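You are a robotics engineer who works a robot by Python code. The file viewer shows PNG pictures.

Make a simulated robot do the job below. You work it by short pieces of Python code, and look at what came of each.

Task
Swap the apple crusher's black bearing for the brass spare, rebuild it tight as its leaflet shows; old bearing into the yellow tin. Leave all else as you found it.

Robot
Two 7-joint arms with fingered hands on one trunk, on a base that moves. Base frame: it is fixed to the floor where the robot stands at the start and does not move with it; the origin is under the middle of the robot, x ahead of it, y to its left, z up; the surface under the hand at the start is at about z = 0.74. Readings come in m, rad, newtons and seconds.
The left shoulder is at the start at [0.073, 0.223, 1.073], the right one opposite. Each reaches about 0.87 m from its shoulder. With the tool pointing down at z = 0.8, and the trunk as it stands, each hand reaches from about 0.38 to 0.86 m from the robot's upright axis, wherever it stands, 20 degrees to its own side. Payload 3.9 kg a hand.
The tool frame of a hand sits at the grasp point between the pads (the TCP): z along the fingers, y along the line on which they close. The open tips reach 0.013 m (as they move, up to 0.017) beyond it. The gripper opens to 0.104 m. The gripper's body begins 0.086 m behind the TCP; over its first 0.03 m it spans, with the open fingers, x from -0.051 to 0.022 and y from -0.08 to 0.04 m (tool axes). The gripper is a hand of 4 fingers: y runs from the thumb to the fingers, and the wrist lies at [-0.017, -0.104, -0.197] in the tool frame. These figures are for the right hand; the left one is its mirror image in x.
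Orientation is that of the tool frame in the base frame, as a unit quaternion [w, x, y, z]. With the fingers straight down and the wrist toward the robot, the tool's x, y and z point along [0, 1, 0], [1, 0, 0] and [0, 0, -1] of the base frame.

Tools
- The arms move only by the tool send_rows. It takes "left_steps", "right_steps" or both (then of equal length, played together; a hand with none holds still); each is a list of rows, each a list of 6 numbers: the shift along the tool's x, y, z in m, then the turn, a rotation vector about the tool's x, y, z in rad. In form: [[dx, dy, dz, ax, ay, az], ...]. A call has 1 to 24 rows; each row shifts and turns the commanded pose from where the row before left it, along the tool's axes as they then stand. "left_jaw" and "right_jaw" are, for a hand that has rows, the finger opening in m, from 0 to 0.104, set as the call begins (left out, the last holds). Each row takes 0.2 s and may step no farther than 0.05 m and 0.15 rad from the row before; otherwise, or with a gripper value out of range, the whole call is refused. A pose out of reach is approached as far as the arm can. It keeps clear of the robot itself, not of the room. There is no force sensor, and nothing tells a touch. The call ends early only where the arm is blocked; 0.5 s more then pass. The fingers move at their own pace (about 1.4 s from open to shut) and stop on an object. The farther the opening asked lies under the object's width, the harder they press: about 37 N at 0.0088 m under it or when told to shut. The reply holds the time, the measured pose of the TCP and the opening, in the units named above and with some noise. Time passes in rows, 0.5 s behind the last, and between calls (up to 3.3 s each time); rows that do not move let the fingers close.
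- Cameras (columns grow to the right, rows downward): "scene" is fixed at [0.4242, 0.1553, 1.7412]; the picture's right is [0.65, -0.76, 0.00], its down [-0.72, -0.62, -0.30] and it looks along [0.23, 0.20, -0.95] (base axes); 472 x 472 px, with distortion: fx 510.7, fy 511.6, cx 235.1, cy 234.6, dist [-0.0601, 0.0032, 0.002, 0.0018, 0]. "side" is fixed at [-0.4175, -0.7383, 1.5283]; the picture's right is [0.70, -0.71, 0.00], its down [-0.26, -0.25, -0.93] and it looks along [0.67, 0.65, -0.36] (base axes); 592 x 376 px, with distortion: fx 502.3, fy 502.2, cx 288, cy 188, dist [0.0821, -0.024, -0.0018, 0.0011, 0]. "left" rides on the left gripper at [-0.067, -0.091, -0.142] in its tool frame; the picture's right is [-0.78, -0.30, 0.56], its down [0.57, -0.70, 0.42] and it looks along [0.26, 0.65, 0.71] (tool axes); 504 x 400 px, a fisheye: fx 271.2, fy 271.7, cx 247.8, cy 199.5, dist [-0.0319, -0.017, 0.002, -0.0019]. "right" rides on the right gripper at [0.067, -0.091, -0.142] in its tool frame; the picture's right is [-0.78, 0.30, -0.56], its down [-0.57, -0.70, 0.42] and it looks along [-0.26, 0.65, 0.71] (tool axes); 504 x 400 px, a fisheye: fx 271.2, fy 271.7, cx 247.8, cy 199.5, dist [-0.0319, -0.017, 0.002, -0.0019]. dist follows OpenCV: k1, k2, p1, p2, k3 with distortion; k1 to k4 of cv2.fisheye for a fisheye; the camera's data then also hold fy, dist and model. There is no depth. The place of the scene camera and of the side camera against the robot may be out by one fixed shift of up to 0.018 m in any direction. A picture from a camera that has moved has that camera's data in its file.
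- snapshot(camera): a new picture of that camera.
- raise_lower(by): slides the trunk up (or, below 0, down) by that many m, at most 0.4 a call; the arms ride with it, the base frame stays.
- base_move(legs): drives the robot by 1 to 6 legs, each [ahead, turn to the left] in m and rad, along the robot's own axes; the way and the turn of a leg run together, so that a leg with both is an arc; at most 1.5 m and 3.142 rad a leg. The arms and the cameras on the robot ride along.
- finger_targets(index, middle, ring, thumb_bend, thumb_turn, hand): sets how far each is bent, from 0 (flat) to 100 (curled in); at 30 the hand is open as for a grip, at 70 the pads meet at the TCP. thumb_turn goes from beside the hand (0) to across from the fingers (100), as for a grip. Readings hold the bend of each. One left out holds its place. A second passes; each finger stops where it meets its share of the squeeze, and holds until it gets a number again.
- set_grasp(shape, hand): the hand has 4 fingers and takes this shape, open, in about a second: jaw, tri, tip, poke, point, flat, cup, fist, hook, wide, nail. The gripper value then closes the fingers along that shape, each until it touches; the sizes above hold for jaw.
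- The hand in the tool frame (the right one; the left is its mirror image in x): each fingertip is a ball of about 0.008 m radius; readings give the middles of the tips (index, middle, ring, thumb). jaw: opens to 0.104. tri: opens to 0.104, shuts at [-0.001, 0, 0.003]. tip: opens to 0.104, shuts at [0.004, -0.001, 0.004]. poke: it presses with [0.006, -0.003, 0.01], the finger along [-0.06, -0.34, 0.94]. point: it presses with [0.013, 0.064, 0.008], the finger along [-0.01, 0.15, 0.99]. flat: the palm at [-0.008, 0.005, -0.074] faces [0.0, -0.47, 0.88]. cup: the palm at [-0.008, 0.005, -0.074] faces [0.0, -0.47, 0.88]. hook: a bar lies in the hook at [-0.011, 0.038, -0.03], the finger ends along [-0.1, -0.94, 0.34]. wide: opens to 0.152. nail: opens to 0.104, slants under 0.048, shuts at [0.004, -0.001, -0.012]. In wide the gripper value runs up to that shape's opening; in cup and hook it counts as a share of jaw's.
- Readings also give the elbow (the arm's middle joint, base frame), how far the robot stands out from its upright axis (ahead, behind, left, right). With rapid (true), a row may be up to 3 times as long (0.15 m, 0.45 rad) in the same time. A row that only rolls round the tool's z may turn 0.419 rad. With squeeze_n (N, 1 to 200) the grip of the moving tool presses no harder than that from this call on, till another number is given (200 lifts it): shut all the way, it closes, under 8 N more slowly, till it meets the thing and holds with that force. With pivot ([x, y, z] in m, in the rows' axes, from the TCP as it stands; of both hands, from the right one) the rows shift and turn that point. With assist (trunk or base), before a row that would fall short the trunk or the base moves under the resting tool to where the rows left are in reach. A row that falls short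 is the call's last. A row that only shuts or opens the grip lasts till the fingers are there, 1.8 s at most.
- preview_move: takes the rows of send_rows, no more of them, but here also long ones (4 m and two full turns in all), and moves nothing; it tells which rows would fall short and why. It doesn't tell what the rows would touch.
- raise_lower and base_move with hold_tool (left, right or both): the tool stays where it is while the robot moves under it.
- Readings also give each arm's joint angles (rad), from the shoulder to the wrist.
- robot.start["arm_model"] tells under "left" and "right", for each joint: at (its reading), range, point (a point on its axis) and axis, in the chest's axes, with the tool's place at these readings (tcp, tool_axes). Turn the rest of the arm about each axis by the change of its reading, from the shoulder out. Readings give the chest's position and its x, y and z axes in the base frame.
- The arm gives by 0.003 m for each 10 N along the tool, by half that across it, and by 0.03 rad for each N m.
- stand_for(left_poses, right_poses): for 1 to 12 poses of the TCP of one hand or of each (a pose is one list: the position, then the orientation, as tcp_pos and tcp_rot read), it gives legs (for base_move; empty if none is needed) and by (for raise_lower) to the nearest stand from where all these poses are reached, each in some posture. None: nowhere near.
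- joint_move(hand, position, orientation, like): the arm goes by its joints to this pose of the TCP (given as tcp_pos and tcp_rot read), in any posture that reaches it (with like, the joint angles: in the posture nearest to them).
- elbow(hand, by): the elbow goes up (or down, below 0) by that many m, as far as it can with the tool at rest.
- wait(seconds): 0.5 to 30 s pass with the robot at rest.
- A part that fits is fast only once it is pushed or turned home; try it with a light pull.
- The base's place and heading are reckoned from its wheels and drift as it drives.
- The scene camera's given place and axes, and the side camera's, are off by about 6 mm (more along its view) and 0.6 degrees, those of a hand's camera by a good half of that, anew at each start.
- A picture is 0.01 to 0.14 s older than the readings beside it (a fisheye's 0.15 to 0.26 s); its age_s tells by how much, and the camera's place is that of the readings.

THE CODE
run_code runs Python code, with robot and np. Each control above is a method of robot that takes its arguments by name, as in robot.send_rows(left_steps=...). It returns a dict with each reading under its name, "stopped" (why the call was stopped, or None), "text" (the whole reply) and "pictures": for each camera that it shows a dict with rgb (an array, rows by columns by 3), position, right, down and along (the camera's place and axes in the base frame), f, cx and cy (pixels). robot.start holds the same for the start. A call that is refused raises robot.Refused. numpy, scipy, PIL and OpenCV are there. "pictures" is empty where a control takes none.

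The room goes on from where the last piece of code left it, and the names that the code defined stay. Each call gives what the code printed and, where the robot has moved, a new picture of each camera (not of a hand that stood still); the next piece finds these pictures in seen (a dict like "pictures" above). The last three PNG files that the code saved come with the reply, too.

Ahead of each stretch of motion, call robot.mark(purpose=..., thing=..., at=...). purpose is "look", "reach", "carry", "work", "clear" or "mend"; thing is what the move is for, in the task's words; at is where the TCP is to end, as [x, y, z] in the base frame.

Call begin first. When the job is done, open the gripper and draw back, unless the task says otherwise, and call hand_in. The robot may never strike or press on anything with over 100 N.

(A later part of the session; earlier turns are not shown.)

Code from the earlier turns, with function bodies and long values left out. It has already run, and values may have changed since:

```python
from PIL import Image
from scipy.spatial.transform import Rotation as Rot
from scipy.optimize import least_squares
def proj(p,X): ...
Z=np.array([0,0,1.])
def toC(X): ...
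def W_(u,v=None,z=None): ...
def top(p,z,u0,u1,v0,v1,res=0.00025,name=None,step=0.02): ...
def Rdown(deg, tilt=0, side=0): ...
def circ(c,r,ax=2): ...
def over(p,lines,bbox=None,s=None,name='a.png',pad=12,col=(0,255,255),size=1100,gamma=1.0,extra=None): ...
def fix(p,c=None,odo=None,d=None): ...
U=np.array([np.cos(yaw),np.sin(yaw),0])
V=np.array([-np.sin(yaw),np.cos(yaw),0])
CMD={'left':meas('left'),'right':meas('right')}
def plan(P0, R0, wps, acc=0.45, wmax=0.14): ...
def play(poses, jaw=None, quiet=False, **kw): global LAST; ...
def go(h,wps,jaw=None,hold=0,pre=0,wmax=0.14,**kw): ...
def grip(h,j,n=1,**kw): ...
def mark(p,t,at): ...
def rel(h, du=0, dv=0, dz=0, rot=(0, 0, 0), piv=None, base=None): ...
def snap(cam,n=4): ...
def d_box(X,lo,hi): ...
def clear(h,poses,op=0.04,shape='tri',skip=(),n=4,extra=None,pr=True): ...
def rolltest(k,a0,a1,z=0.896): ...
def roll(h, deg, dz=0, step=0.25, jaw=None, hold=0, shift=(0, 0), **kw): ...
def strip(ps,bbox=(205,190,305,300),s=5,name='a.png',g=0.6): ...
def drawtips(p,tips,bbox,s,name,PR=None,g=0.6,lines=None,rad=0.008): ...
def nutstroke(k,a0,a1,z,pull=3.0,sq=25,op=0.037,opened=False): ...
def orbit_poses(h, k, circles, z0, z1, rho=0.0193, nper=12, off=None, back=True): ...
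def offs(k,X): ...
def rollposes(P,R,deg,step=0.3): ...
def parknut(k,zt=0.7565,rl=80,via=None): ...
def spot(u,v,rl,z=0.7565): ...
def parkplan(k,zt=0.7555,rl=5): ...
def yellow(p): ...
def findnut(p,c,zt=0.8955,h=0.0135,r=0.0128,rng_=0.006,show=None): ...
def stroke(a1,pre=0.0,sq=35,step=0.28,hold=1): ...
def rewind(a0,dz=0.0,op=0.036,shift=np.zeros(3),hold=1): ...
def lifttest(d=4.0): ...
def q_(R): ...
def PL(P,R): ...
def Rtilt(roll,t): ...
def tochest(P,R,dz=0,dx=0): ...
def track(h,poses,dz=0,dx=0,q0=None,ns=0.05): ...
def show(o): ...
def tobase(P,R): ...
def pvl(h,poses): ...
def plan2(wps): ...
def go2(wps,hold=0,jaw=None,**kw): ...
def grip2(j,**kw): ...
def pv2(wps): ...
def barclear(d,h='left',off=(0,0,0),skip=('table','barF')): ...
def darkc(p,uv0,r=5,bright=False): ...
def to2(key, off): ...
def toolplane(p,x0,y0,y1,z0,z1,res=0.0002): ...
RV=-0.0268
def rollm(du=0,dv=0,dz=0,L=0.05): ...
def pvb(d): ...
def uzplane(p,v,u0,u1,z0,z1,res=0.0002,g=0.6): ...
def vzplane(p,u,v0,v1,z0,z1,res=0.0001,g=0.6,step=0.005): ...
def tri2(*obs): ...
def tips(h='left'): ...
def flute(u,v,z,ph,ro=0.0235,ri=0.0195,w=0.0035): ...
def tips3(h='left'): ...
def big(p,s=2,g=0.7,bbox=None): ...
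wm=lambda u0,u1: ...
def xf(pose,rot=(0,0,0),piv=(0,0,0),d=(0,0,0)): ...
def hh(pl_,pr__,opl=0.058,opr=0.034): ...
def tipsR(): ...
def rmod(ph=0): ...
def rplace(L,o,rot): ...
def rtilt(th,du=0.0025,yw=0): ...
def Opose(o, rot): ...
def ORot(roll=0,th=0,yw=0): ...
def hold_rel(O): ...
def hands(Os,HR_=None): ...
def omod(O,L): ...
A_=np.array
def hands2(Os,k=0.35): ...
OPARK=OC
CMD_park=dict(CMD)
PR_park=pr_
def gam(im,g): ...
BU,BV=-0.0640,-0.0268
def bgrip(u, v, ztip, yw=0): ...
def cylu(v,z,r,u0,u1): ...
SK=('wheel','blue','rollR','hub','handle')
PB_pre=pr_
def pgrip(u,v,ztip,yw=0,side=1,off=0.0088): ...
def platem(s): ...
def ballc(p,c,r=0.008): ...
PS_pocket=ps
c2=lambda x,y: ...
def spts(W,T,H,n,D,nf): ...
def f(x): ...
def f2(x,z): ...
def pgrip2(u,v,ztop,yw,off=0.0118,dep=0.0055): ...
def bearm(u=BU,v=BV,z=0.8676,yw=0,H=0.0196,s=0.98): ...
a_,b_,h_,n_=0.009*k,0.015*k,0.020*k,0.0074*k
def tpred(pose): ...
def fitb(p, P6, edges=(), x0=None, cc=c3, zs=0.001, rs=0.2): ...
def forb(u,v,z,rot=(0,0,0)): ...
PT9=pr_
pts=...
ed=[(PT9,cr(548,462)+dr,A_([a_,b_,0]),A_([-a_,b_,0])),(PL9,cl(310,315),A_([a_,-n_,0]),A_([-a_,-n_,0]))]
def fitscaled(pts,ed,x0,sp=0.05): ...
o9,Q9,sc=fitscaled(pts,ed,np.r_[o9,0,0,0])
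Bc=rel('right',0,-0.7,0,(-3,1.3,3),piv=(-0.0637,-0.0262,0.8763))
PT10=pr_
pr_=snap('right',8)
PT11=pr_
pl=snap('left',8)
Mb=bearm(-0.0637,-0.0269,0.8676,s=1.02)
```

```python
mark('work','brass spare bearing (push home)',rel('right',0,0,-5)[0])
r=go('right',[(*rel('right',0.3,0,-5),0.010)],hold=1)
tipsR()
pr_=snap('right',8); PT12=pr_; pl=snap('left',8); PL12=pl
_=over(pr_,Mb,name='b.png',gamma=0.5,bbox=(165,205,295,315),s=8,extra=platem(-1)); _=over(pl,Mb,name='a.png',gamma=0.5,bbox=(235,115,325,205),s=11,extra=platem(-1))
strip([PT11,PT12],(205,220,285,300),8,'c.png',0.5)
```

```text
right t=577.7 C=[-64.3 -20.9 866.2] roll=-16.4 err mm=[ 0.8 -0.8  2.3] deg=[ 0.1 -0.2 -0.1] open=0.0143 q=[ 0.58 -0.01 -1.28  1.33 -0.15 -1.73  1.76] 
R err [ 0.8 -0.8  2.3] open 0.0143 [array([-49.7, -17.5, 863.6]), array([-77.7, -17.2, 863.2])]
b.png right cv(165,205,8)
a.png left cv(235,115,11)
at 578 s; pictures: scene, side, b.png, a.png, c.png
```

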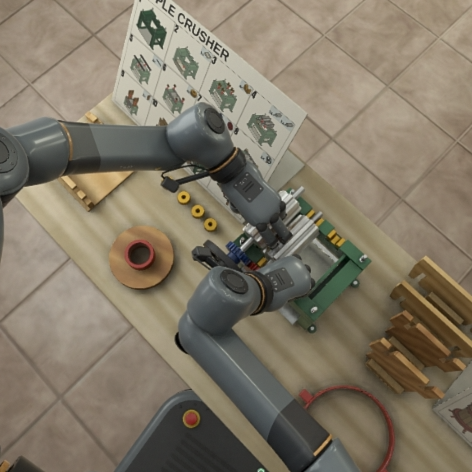

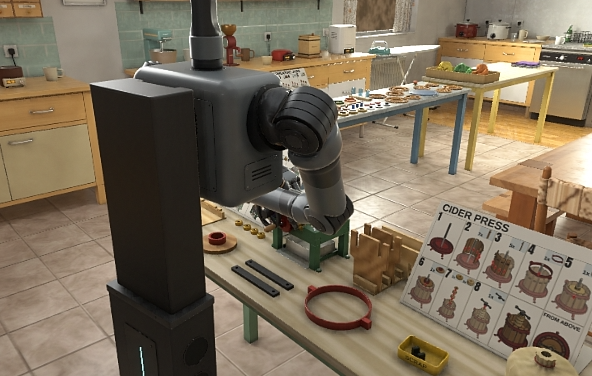

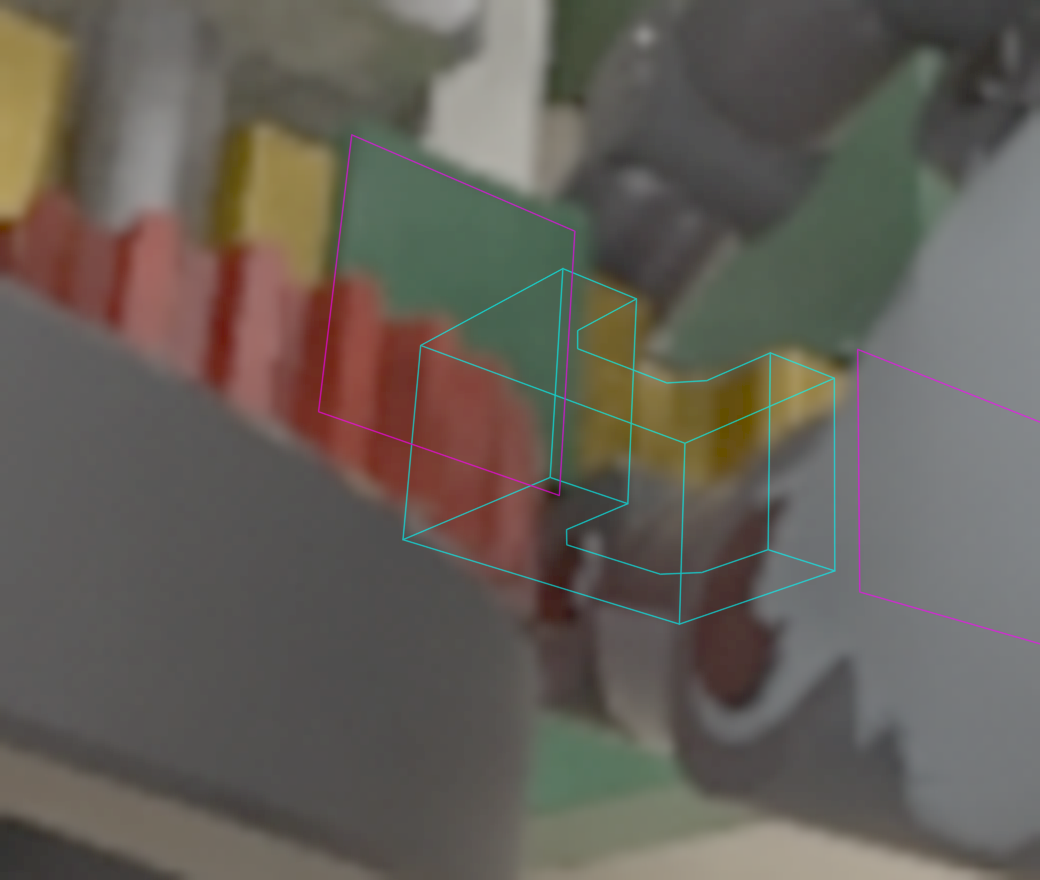

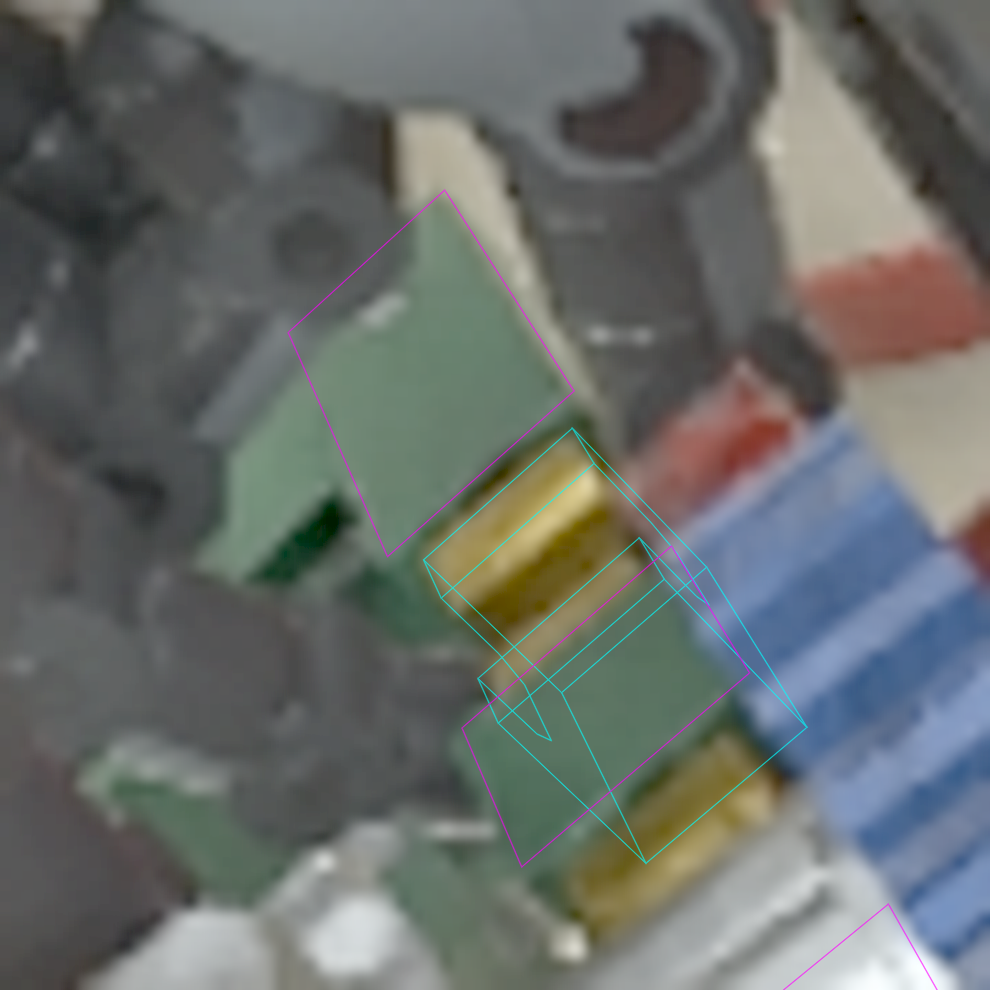

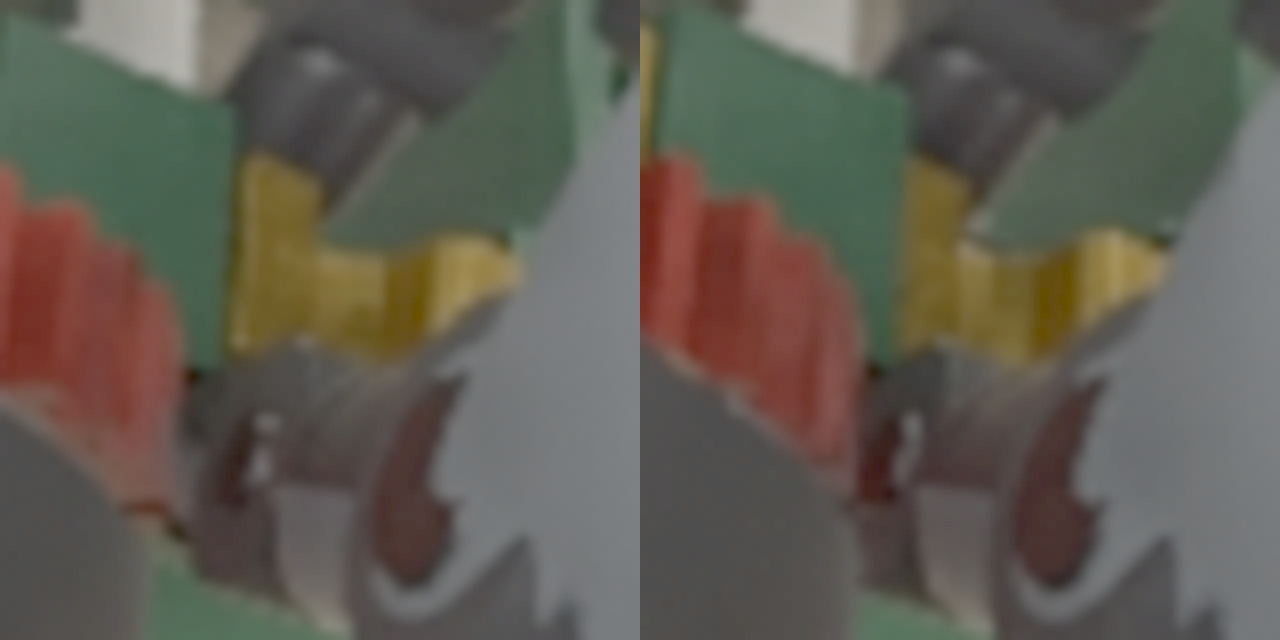

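```python
Og=Opose((0.001,0.075,0.8935),ORot(-24,-4,0)); M=omod(Og,rmod(-14))
_=over(pl,M,name='a.png',gamma=0.6,bbox=(130,60,470,390),s=3.2); _=over(PS_pocket,M,name='b.png',gamma=0.7,bbox=(190,175,330,315),s=7.5)
_=over(PB_pre,M,name='c.png',gamma=0.6,bbox=(0,60,200,380),s=3.4)
```

```text
a.png left cv(130,60,3.2)
b.png scene cv(190,175,7.5)
c.png right cv(0,60,3.4)
at 578 s; pictures: a.png, b.png, c.png
```

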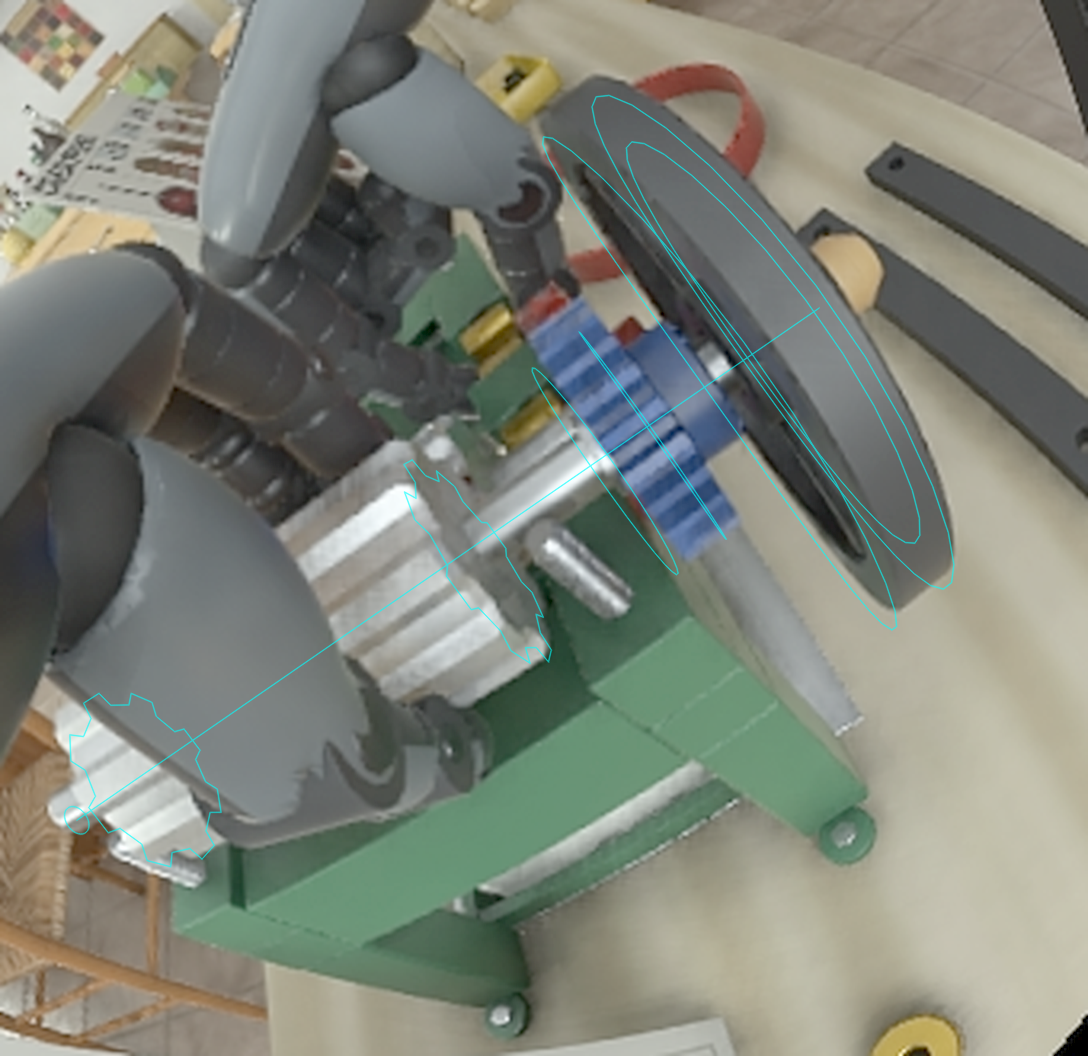

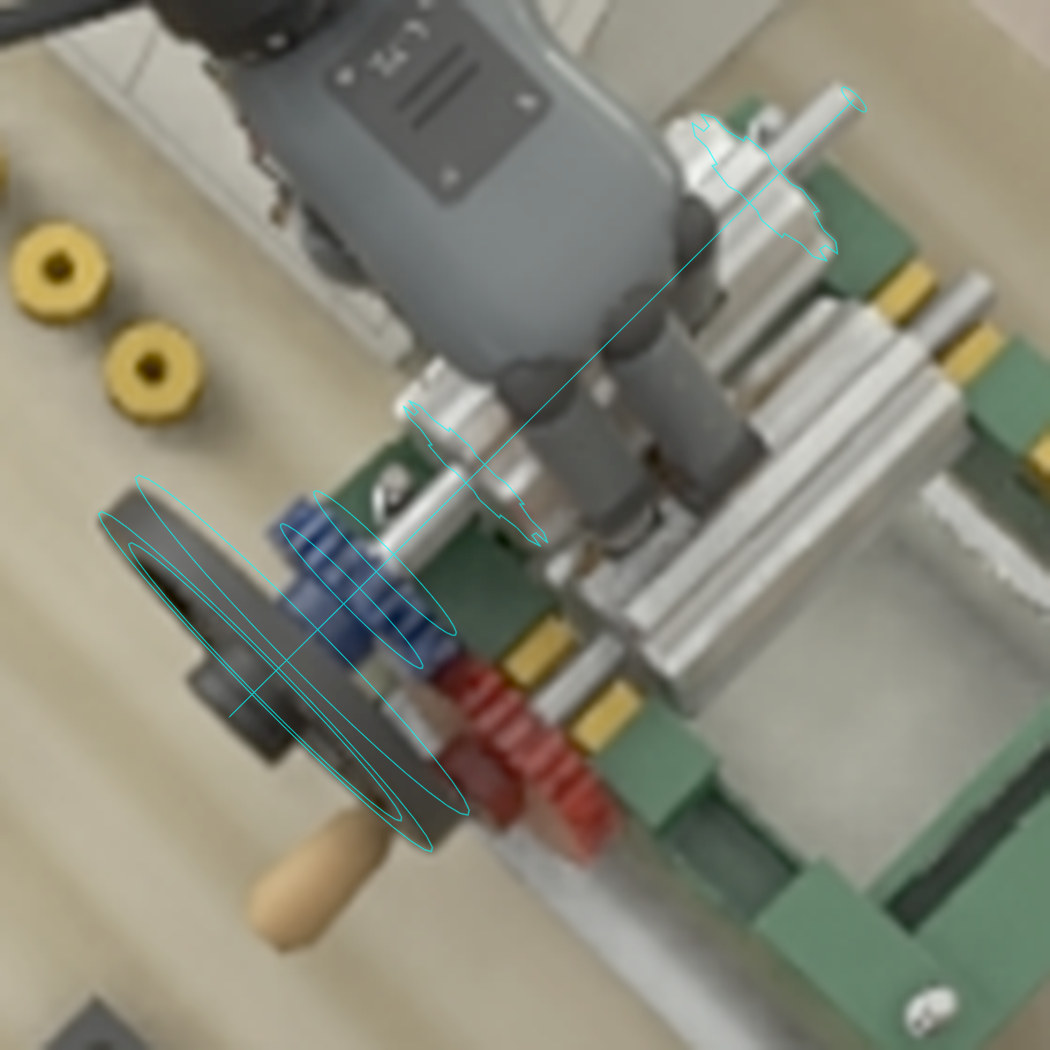

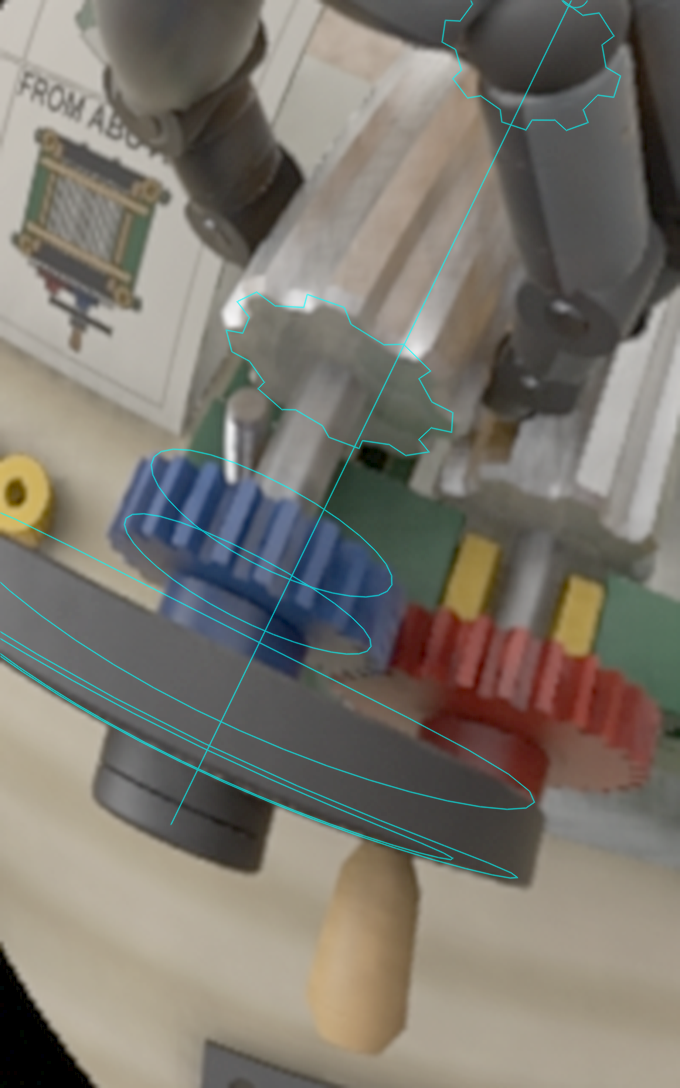

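```python
WG=rel('right',-2.5,0,2.0,base=CMD_park['right']); print(toC(WG[0]))
P,R=CMD['right']
Wab=(WG[0]-WG[1][:,2]*0.040,WG[1])
ps_=plan(P,R,[(P+Z*0.05-V*0.003,None,0.08,0.02),(W_(-0.095,0.0,0.965),Rdown(-6),0.15,0.025),(*Wab,0.12,0.018),(*WG,0.05,0.01)])
parked={'pwheel':cylu(0.0755,0.8895,0.056,-0.121,-0.105),'pblue':cylu(0.075,0.891,0.027,-0.094,-0.081),'proll':cylu(0.075,0.895,0.0235,-0.049,0.049)}
clear('right',ps_,0.028,skip=SK+('frame',),extra=parked,n=5); print([hh(CMD['left'],b,0.034,0.028)[0] for b in ps_])
_=pvb({'right':ps_})
```

```text
[-0.1172  0.0853  0.924 ]
clear: pblue -2mm(row 12, z4) | pwheel 0mm(row 10, z4) | red 1mm(row 0, z-5) | rollL 12mm(row 0, z4) | proll 37mm(row 12, z-4)
[np.float64(33.3), np.float64(38.5), np.float64(42.7), np.float64(38.7), np.float64(32.1), np.float64(26.7), np.float64(18.2), np.float64(13.9), np.float64(20.3), np.float64(20.4), np.float64(18.5), np.float64(17.4), np.float64(16.6)]
13 rows: every row is in reach
right
at 578 s; pictures: scene, side
```

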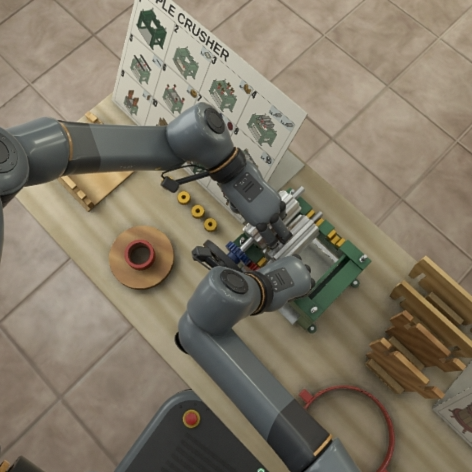

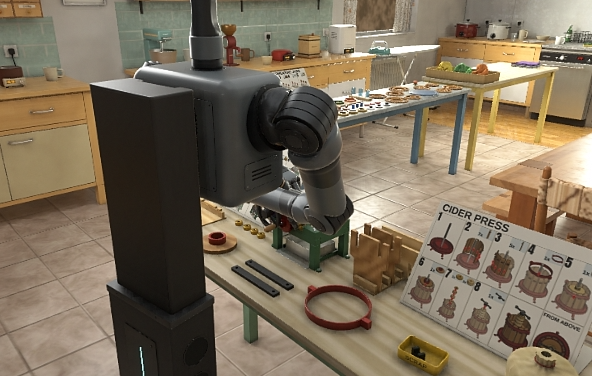

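```python
WG=rel('right',0.2,0,4.5,base=CMD_park['right']); Wab=(WG[0]+Z*0.038-U*0.002+V*0.003,WG[1])
P,R=CMD['right']
ps_=plan(P,R,[(P+Z*0.05-V*0.004,None,0.08,0.02),(W_(-0.098,0.0,0.968),Rdown(-6),0.15,0.025),(*Wab,0.12,0.018)])
clear('right',ps_[2:]+[WG],0.031,skip=SK+('frame',),extra=parked,n=5)
mark('clear','brass spare bearing',P+Z*0.05)
r=play({'right':[CMD['right'],(P+Z*0.002-V*0.001,R)]+ps_[1:]+ps_[-1:]},{'right':0.031})
tipsR(); tips3('left')
pr_=snap('right',5); pl=snap('left',8); ps=snap('scene',8)
_=over(pl,Mb,name='a.png',gamma=0.5,bbox=(235,125,335,215),s=11,extra=platem(-1))
_=over(pr_,omod(Opose((0.001,0.075,0.8965),ORot(-24,-3.5,0)),rmod(-14)),name='b.png',gamma=0.6,pad=50)
Image.fromarray(gam(top(ps,0.8676,-0.09,-0.035,-0.06,0.055,res=0.0001,step=0.01),0.65)).save('c.png')
```

```text
clear: pblue 0mm(row 8, z4) | pwheel 6mm(row 8, z4) | red 17mm(row 0, z3) | rollL 28mm(row 0, z4) | proll 34mm(row 8, z-4)
right t=581.4 C=[-116.1   88.8  963.8] roll=-0.6 err mm=[ 0.4  0.5 -0.7] deg=[-0.  -0.2  0. ] open=0.0331 q=[ 0.93 -0.18 -1.4   1.33  0.16 -1.84  1.7 ] 
R err [ 0.4  0.5 -0.7] open 0.0331 [array([-93.2,  96.5, 960.1]), array([-139.7,   88.4,  959.6])]
err [1.7 2.4 1.6] open 0.0313 [58.0, 58.0, 100.0, 60.0, 100.0] [array([-33.8,  46.1, 889.2]), array([-14.4,  46.3, 891.7]), array([-24.1,  98.8, 875.7])]
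a.png left cv(235,125,11)
b.png right cv(90,100,4)
at 583 s; pictures: scene, right, side, a.png, b.png, c.png
```

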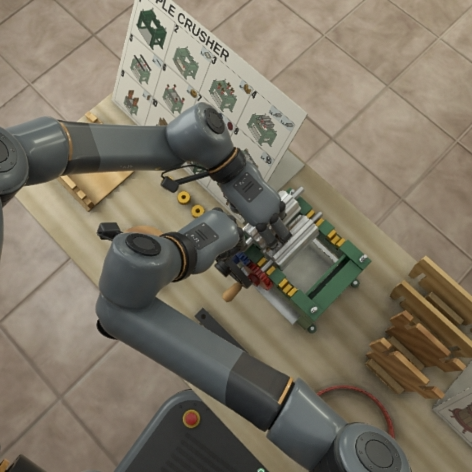

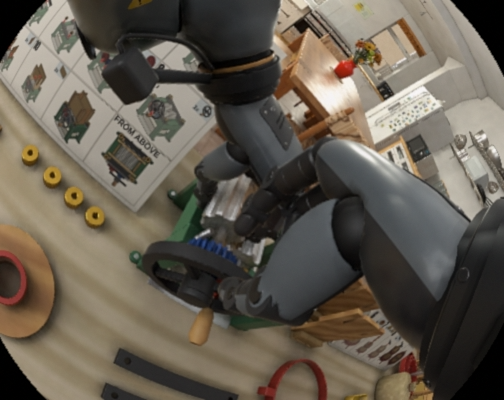

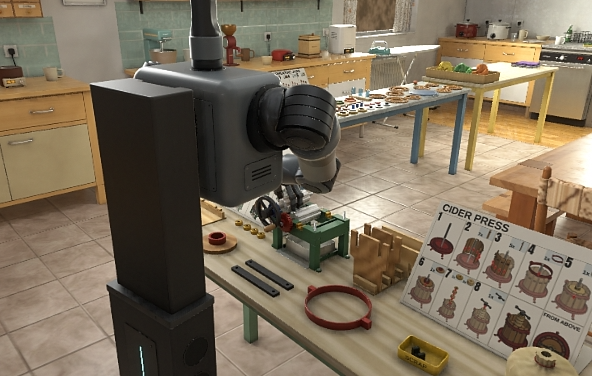

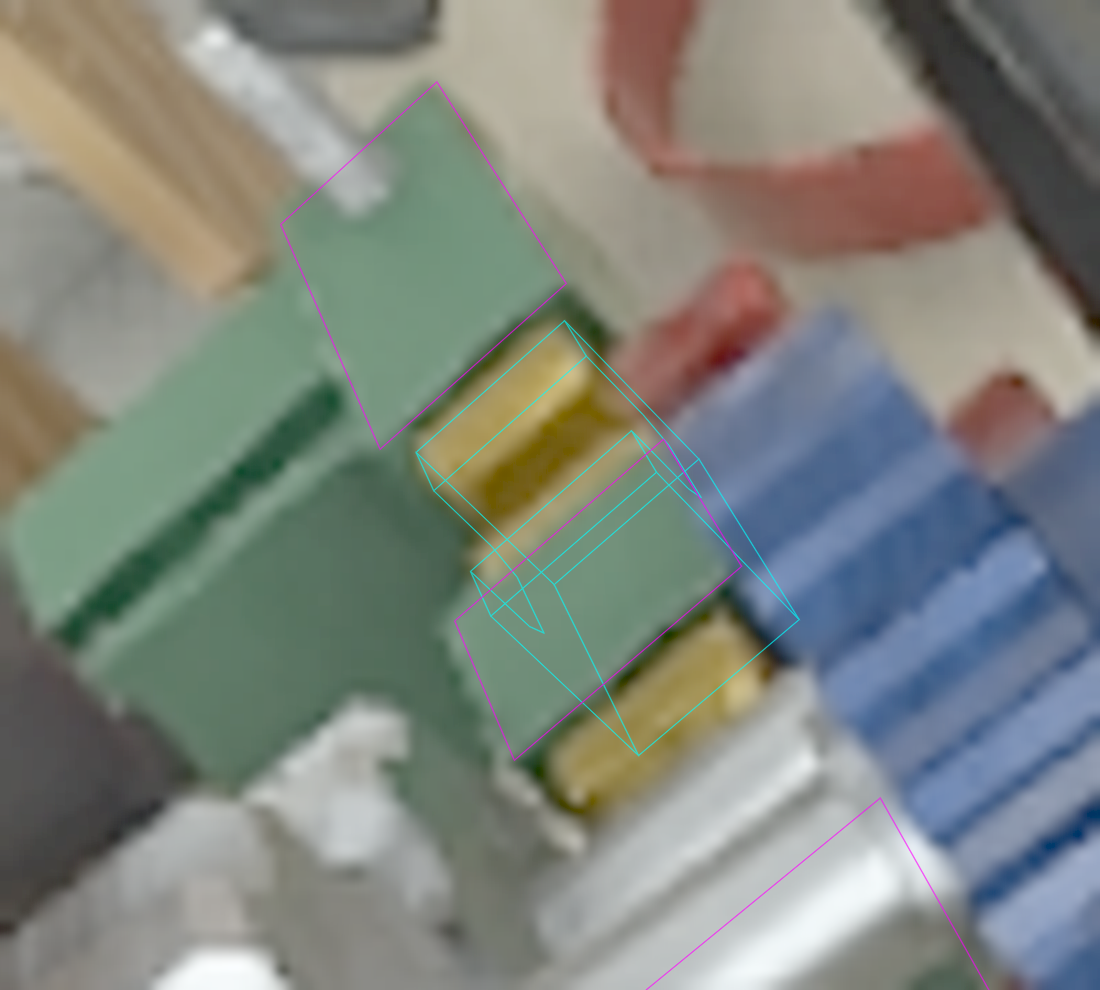

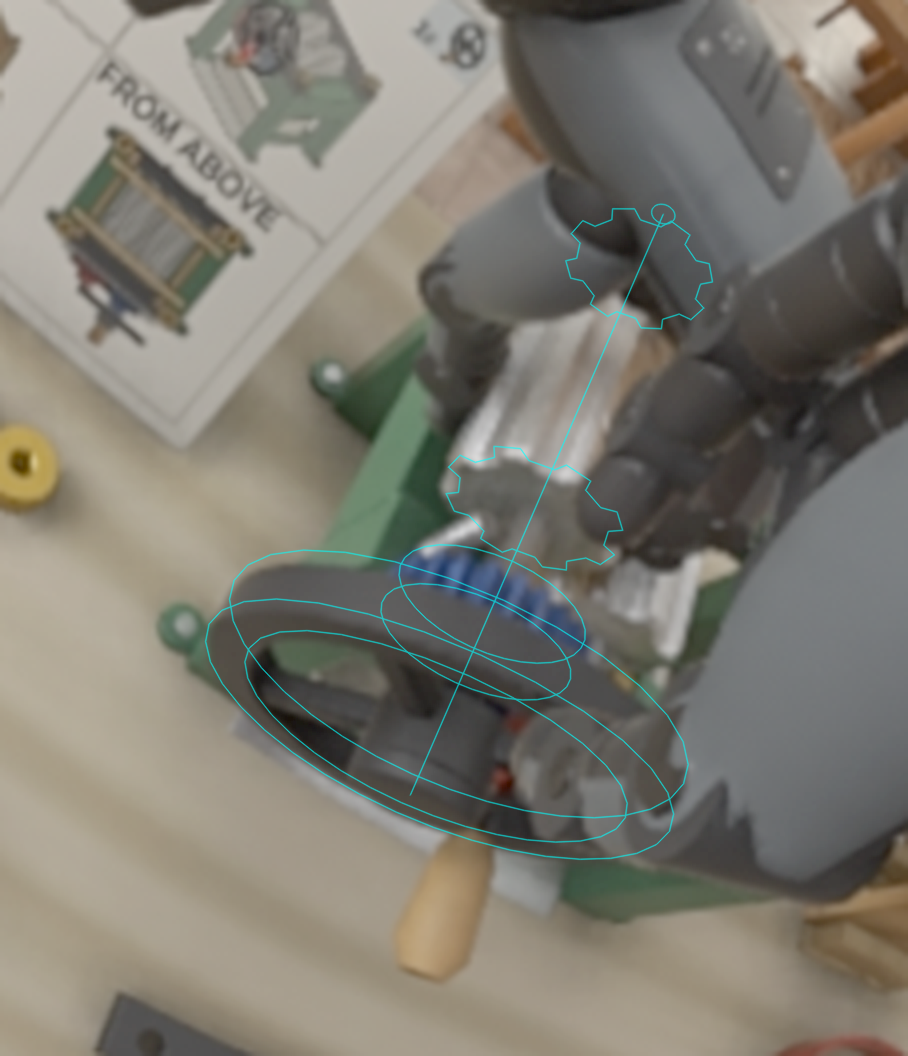

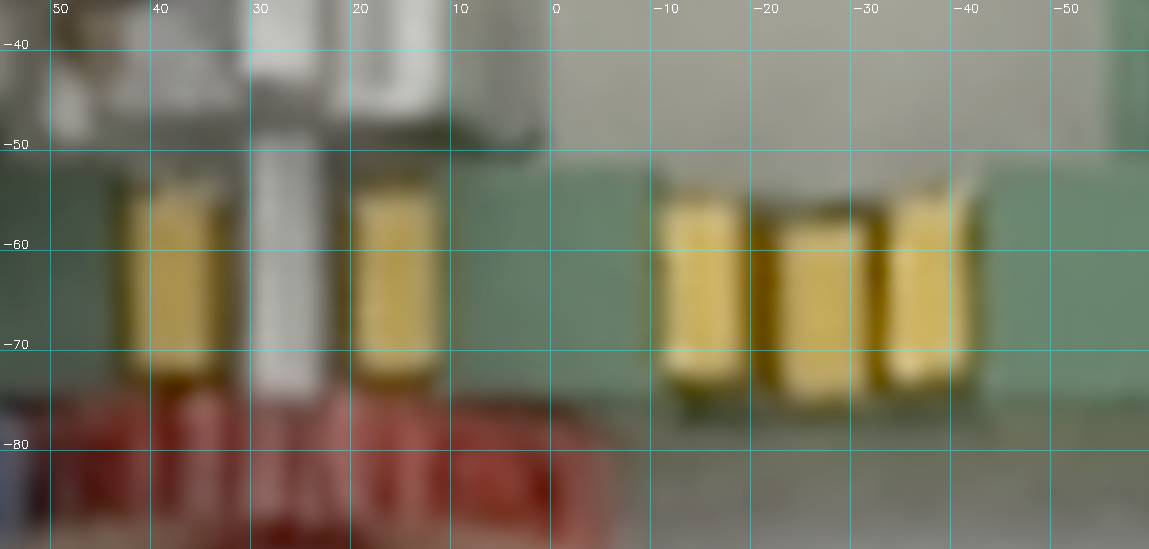

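```python
mark('reach','right roller (by its wheel)',WG[0])
r=go('right',[(*WG,0.06)],hold=1)
tipsR()
r=grip('right',0.0,squeeze_n=200)
tipsR(); tips3('left')
pr_=snap('right',5); pl=snap('left',5); ps=snap('scene',5)
M=omod(OPARK,rmod(-14))
_=over(pl,M,name='a.png',gamma=0.6,bbox=(130,60,470,390),s=3.2)
Image.fromarray(np.hstack([big(PR_park,3.2,0.6,(130,130,330,370)),big(pr_,3.2,0.6,(130,130,330,370))])).save('b.png')
```

```text
right t=584.6 C=[-114.    84.5  925.3] roll=-0.6 err mm=[ 0.5 -0.8 -1.2] deg=[-0.  -0.2  0. ] open=0.0331 q=[ 0.98 -0.16 -1.52  1.29  0.27 -1.75  1.81] 
R err [ 0.5 -0.8 -1.2] open 0.0331 [array([-91. ,  92.3, 921.6]), array([-137.6,   84.2,  921.1])]
right t=586.8 C=[-113.4   84.5  924.1] roll=-0.8 err mm=[ 1.1 -0.8 -2.4] deg=[-0.2 -0.2 -0.2] open=0.0023 q=[ 0.98 -0.16 -1.52  1.28  0.27 -1.75  1.81] 
R err [ 1.1 -0.8 -2.4] open 0.0023 [array([-110.3,   90.8,  920.3]), array([-120.4,   83.7,  922.4])]
err [1.3 2.1 1.3] open 0.0314 [58.0, 58.0, 100.0, 60.0, 100.0] [array([-33.9,  46.7, 889. ]), array([-15. ,  46.6, 892.4]), array([-23.9,  98.6, 876.1])]
a.png left cv(130,60,3.2)
at 588 s; pictures: scene, right, side, a.png, b.png
```

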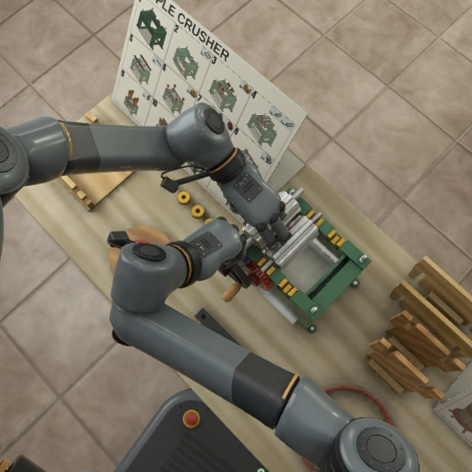

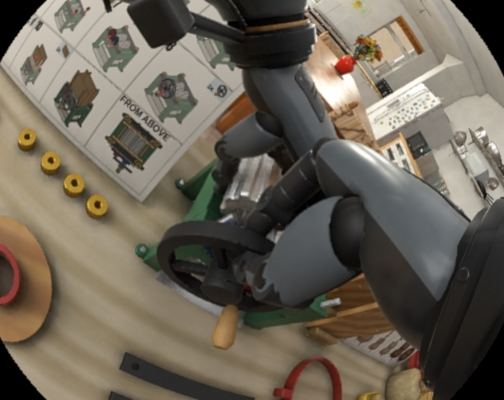

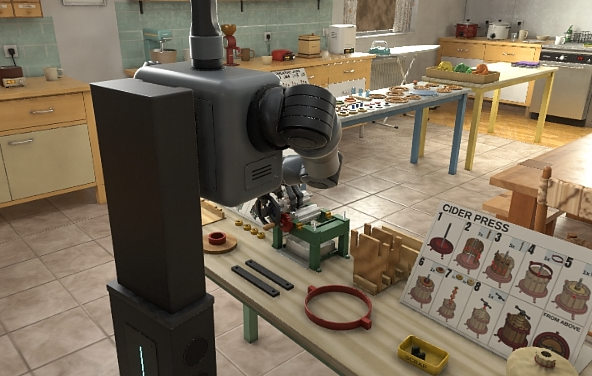

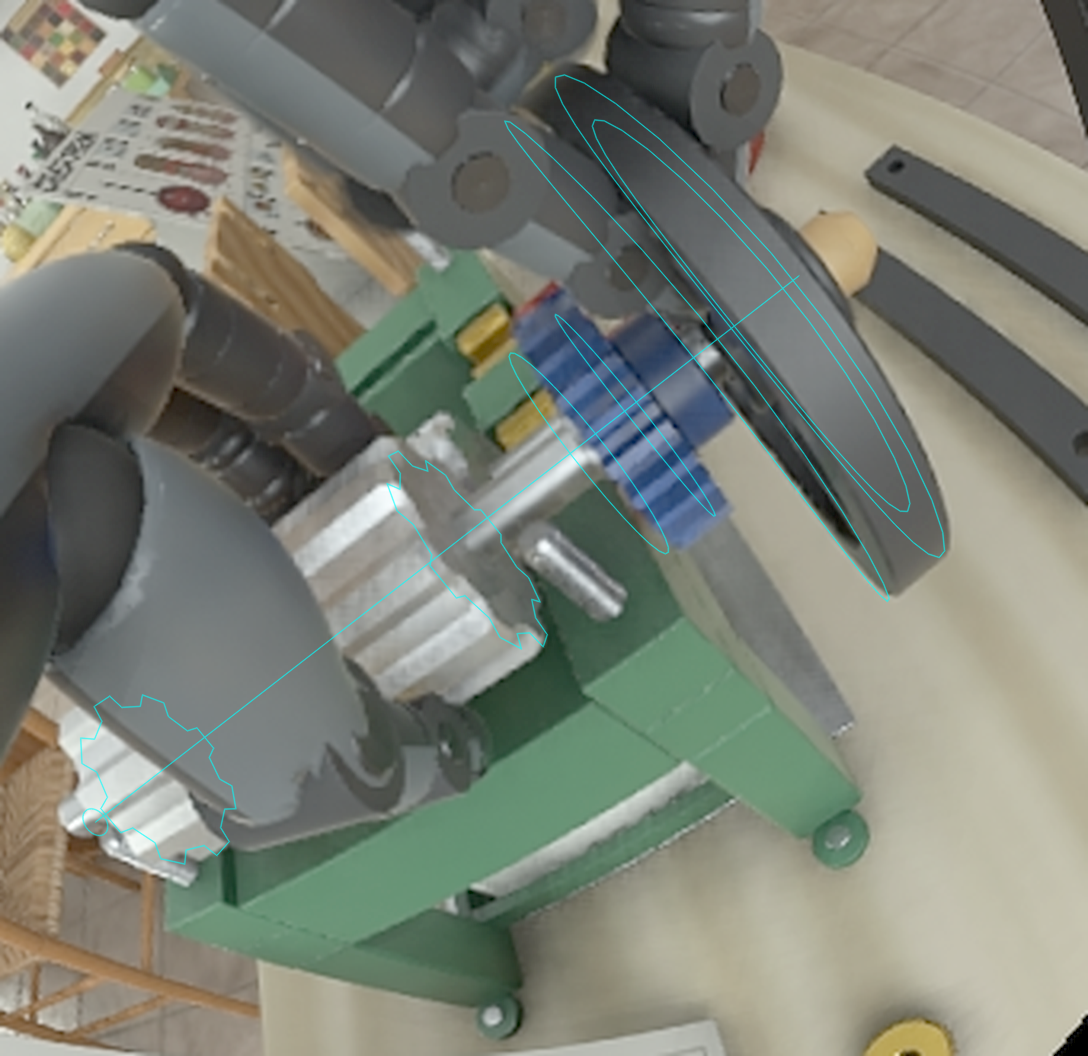

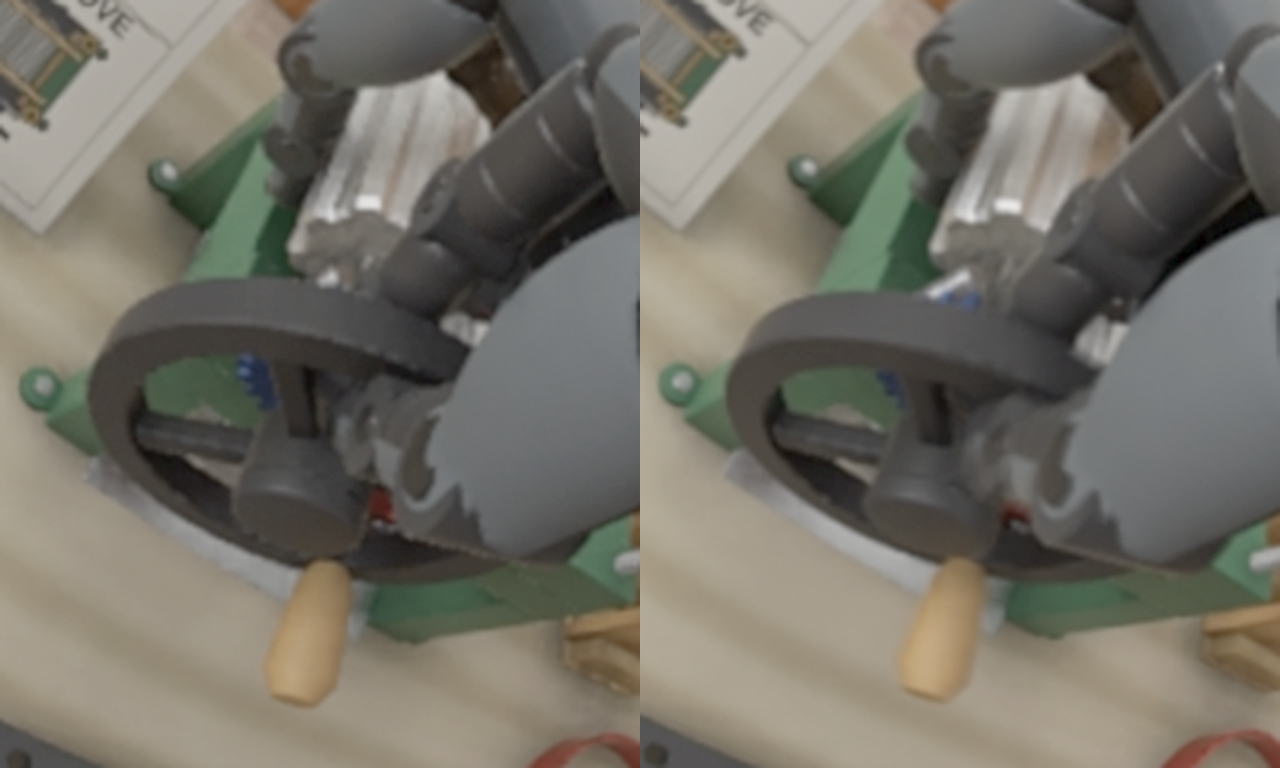

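```python
OC=Opose((0.0015,0.075,0.8945),ORot(-24,-0.8,0)); HR=hold_rel(OC); RR0=CMD['right'][1]
O1=Opose((0.0005,0.0735,0.930),ORot(-24,0.5,0)); O2=Opose((0.0,RV+0.003,0.931),ORot(0,5,0)); 
ot,rt=rtilt(19,-0.001); OT=Opose(ot,ORot(0,19,0)); print(ot)
O3=Opose(ot+[-0.001,0,0.026],ORot(0,12,0))
Os=plan(*OC,[(*O1,0.045,0.014),(*O2,0.085,0.014),(*O3,0.05,0.01)],wmax=0.055)
for O in Os:
    c=lambda u: (toC(O[0]+O[1]@np.array([u,0,0]))*1000).round(1)
    print(c(-0.087),c(0.049),c(0.07))
d=hands2(Os+Os[-1:]); clear('left',d['left'],0.034,skip=SK); print([hh(a,b,0.034,0.008)[0] for a,b in zip(d['left'],d['right'])])
dd=hands2(Os+[OT]); _=pvb(dd)
```

```text
[ 0.0043 -0.0268  0.8869]
[-85.7  74.7 902. ] [ 50.3  74.7 903.2] [ 71.3  74.7 903.4]
[-86.   74.3 911.5] [ 50.   74.3 911.9] [ 71.   74.3 911.9]
[-86.2  73.3 921.3] [ 49.8  73.3 920.8] [ 70.8  73.3 920.8]
[-86.5  65.1 930.7] [ 49.5  64.9 928.7] [ 70.5  64.9 928.4]
[-86.6  52.7 932.4] [ 49.4  52.3 929. ] [ 70.4  52.2 928.4]
[-86.6  40.2 933.5] [ 49.3  39.7 928.6] [ 70.3  39.7 927.8]
[-86.6  27.8 934.5] [ 49.2  27.2 928.2] [ 70.2  27.1 927.3]
[-86.7  15.2 935.5] [ 49.1  14.7 927.9] [ 70.1  14.6 926.7]
[-86.7   2.6 936.5] [ 49.    2.2 927.5] [ 70.    2.1 926.1]
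[-86.7 -10.  937.5] [ 48.9 -10.3 927.1] [ 69.9 -10.3 925.5]
[-85.9 -20.6 936.9] [ 49.3 -20.7 922.5] [ 70.2 -20.8 920.2]
[-84.  -25.3 934.1] [ 50.3 -25.4 912.7] [ 71.1 -25.4 909.4]
[-81.8 -26.8 931. ] [ 51.3 -26.8 902.7] [ 71.8 -26.8 898.3]
clear: rollL 2mm(row 0, z4) | frame 11mm(row 0, z3) | red 34mm(row 0, z4) | leaf 87mm(row 0, z3)
[np.float64(18.0), np.float64(18.0), np.float64(18.0), np.float64(18.2), np.float64(18.6), np.float64(18.7), np.float64(18.9), np.float64(19.1), np.float64(19.4), np.float64(19.7), np.float64(19.6), np.float64(19.6), np.float64(19.6), np.float64(19.6)]
14 rows: every row is in reach
left
at 592 s; pictures: scene, side
```

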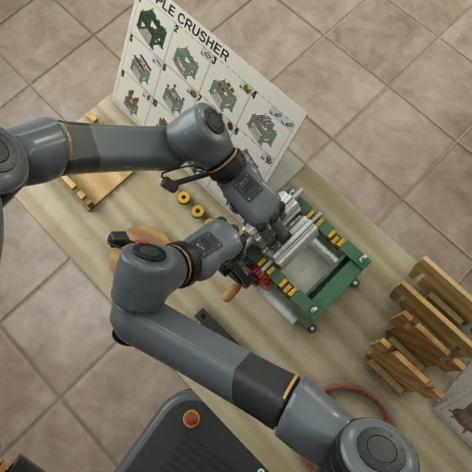

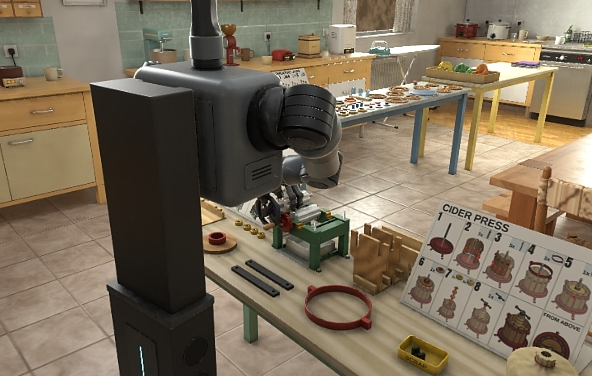

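```python
mark('carry','right roller',hands2([OT])['left'][0][0])
r=play(d); OC=O3
tips3('left'); tipsR()
pl=snap('left',5); pr_=snap('right',5); ps=snap('scene',6); pd=snap('side',6)
def rmod(ph=0):
    c=lambda u,r: circ([u,0,0],r,0)
    L=flute(-0.049,0,0,ph)+flute(0.049,0,0,ph)+c(0.080,0.005)+c(-0.081,0.026)+c(-0.092,0.026)+c(-0.1065,0.0545)+c(-0.1185,0.0545)+c(-0.133,0.0145)
    L+=[np.array([[0.08,s,0],[0.049,s,0]]) for s in (-0.005,0.005)]+[np.array([[-0.08,s,0],[-0.049,s,0]]) for s in (-0.005,0.005)]
    return L
M=omod(OC,rmod(-14)); Bb=bearm(0.0635,BV,s=1.02)+bearm(-0.0637,BV,s=1.02)
_=over(pl,M,name='a.png',gamma=0.6,bbox=(130,60,440,370),s=3.5,extra=Bb); _=over(ps,M,name='b.png',gamma=0.7,bbox=(290,190,390,290),s=10,extra=Bb); _=over(pd,M,name='c.png',gamma=0.6,pad=12,extra=Bb)
```

```text
left t=595.1 C=[-26.5 -29.5 907.3] roll=-93.0 err mm=[-0.3 -0.  -0.9] deg=[-0.5  0.  -0.4] open=0.0314 q=[ 1.49  0.73 -2.16  1.28 -0.36  0.8   1.47] 
right t=595.1 C=[-101.2  -33.7  972. ] roll=-3.0 err mm=[ 1.1 -1.4  0. ] deg=[ 0.3 -0.3 -0.4] open=0.0012 q=[ 0.98  0.4  -1.41  1.96  0.52 -1.74  1.9 ] 
err [-0.3 -0.  -0.9] open 0.0314 [59.0, 58.0, 100.0, 60.0, 100.0] [array([-36.9, -52. , 902.1]), array([-17.8, -53.5, 900.8]), array([-25.4,  -1.1, 907.9])]
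R err [ 1.1 -1.4  0. ] open 0.0012 [array([-100.1,  -27.2,  968.4]), array([-108. ,  -34.4,  973.1])]
a.png left cv(130,60,3.5)
b.png scene cv(290,190,10)
c.png side cv(264,177,13)
at 595 s; pictures: scene, right, left, side, a.png, b.png, c.png
```

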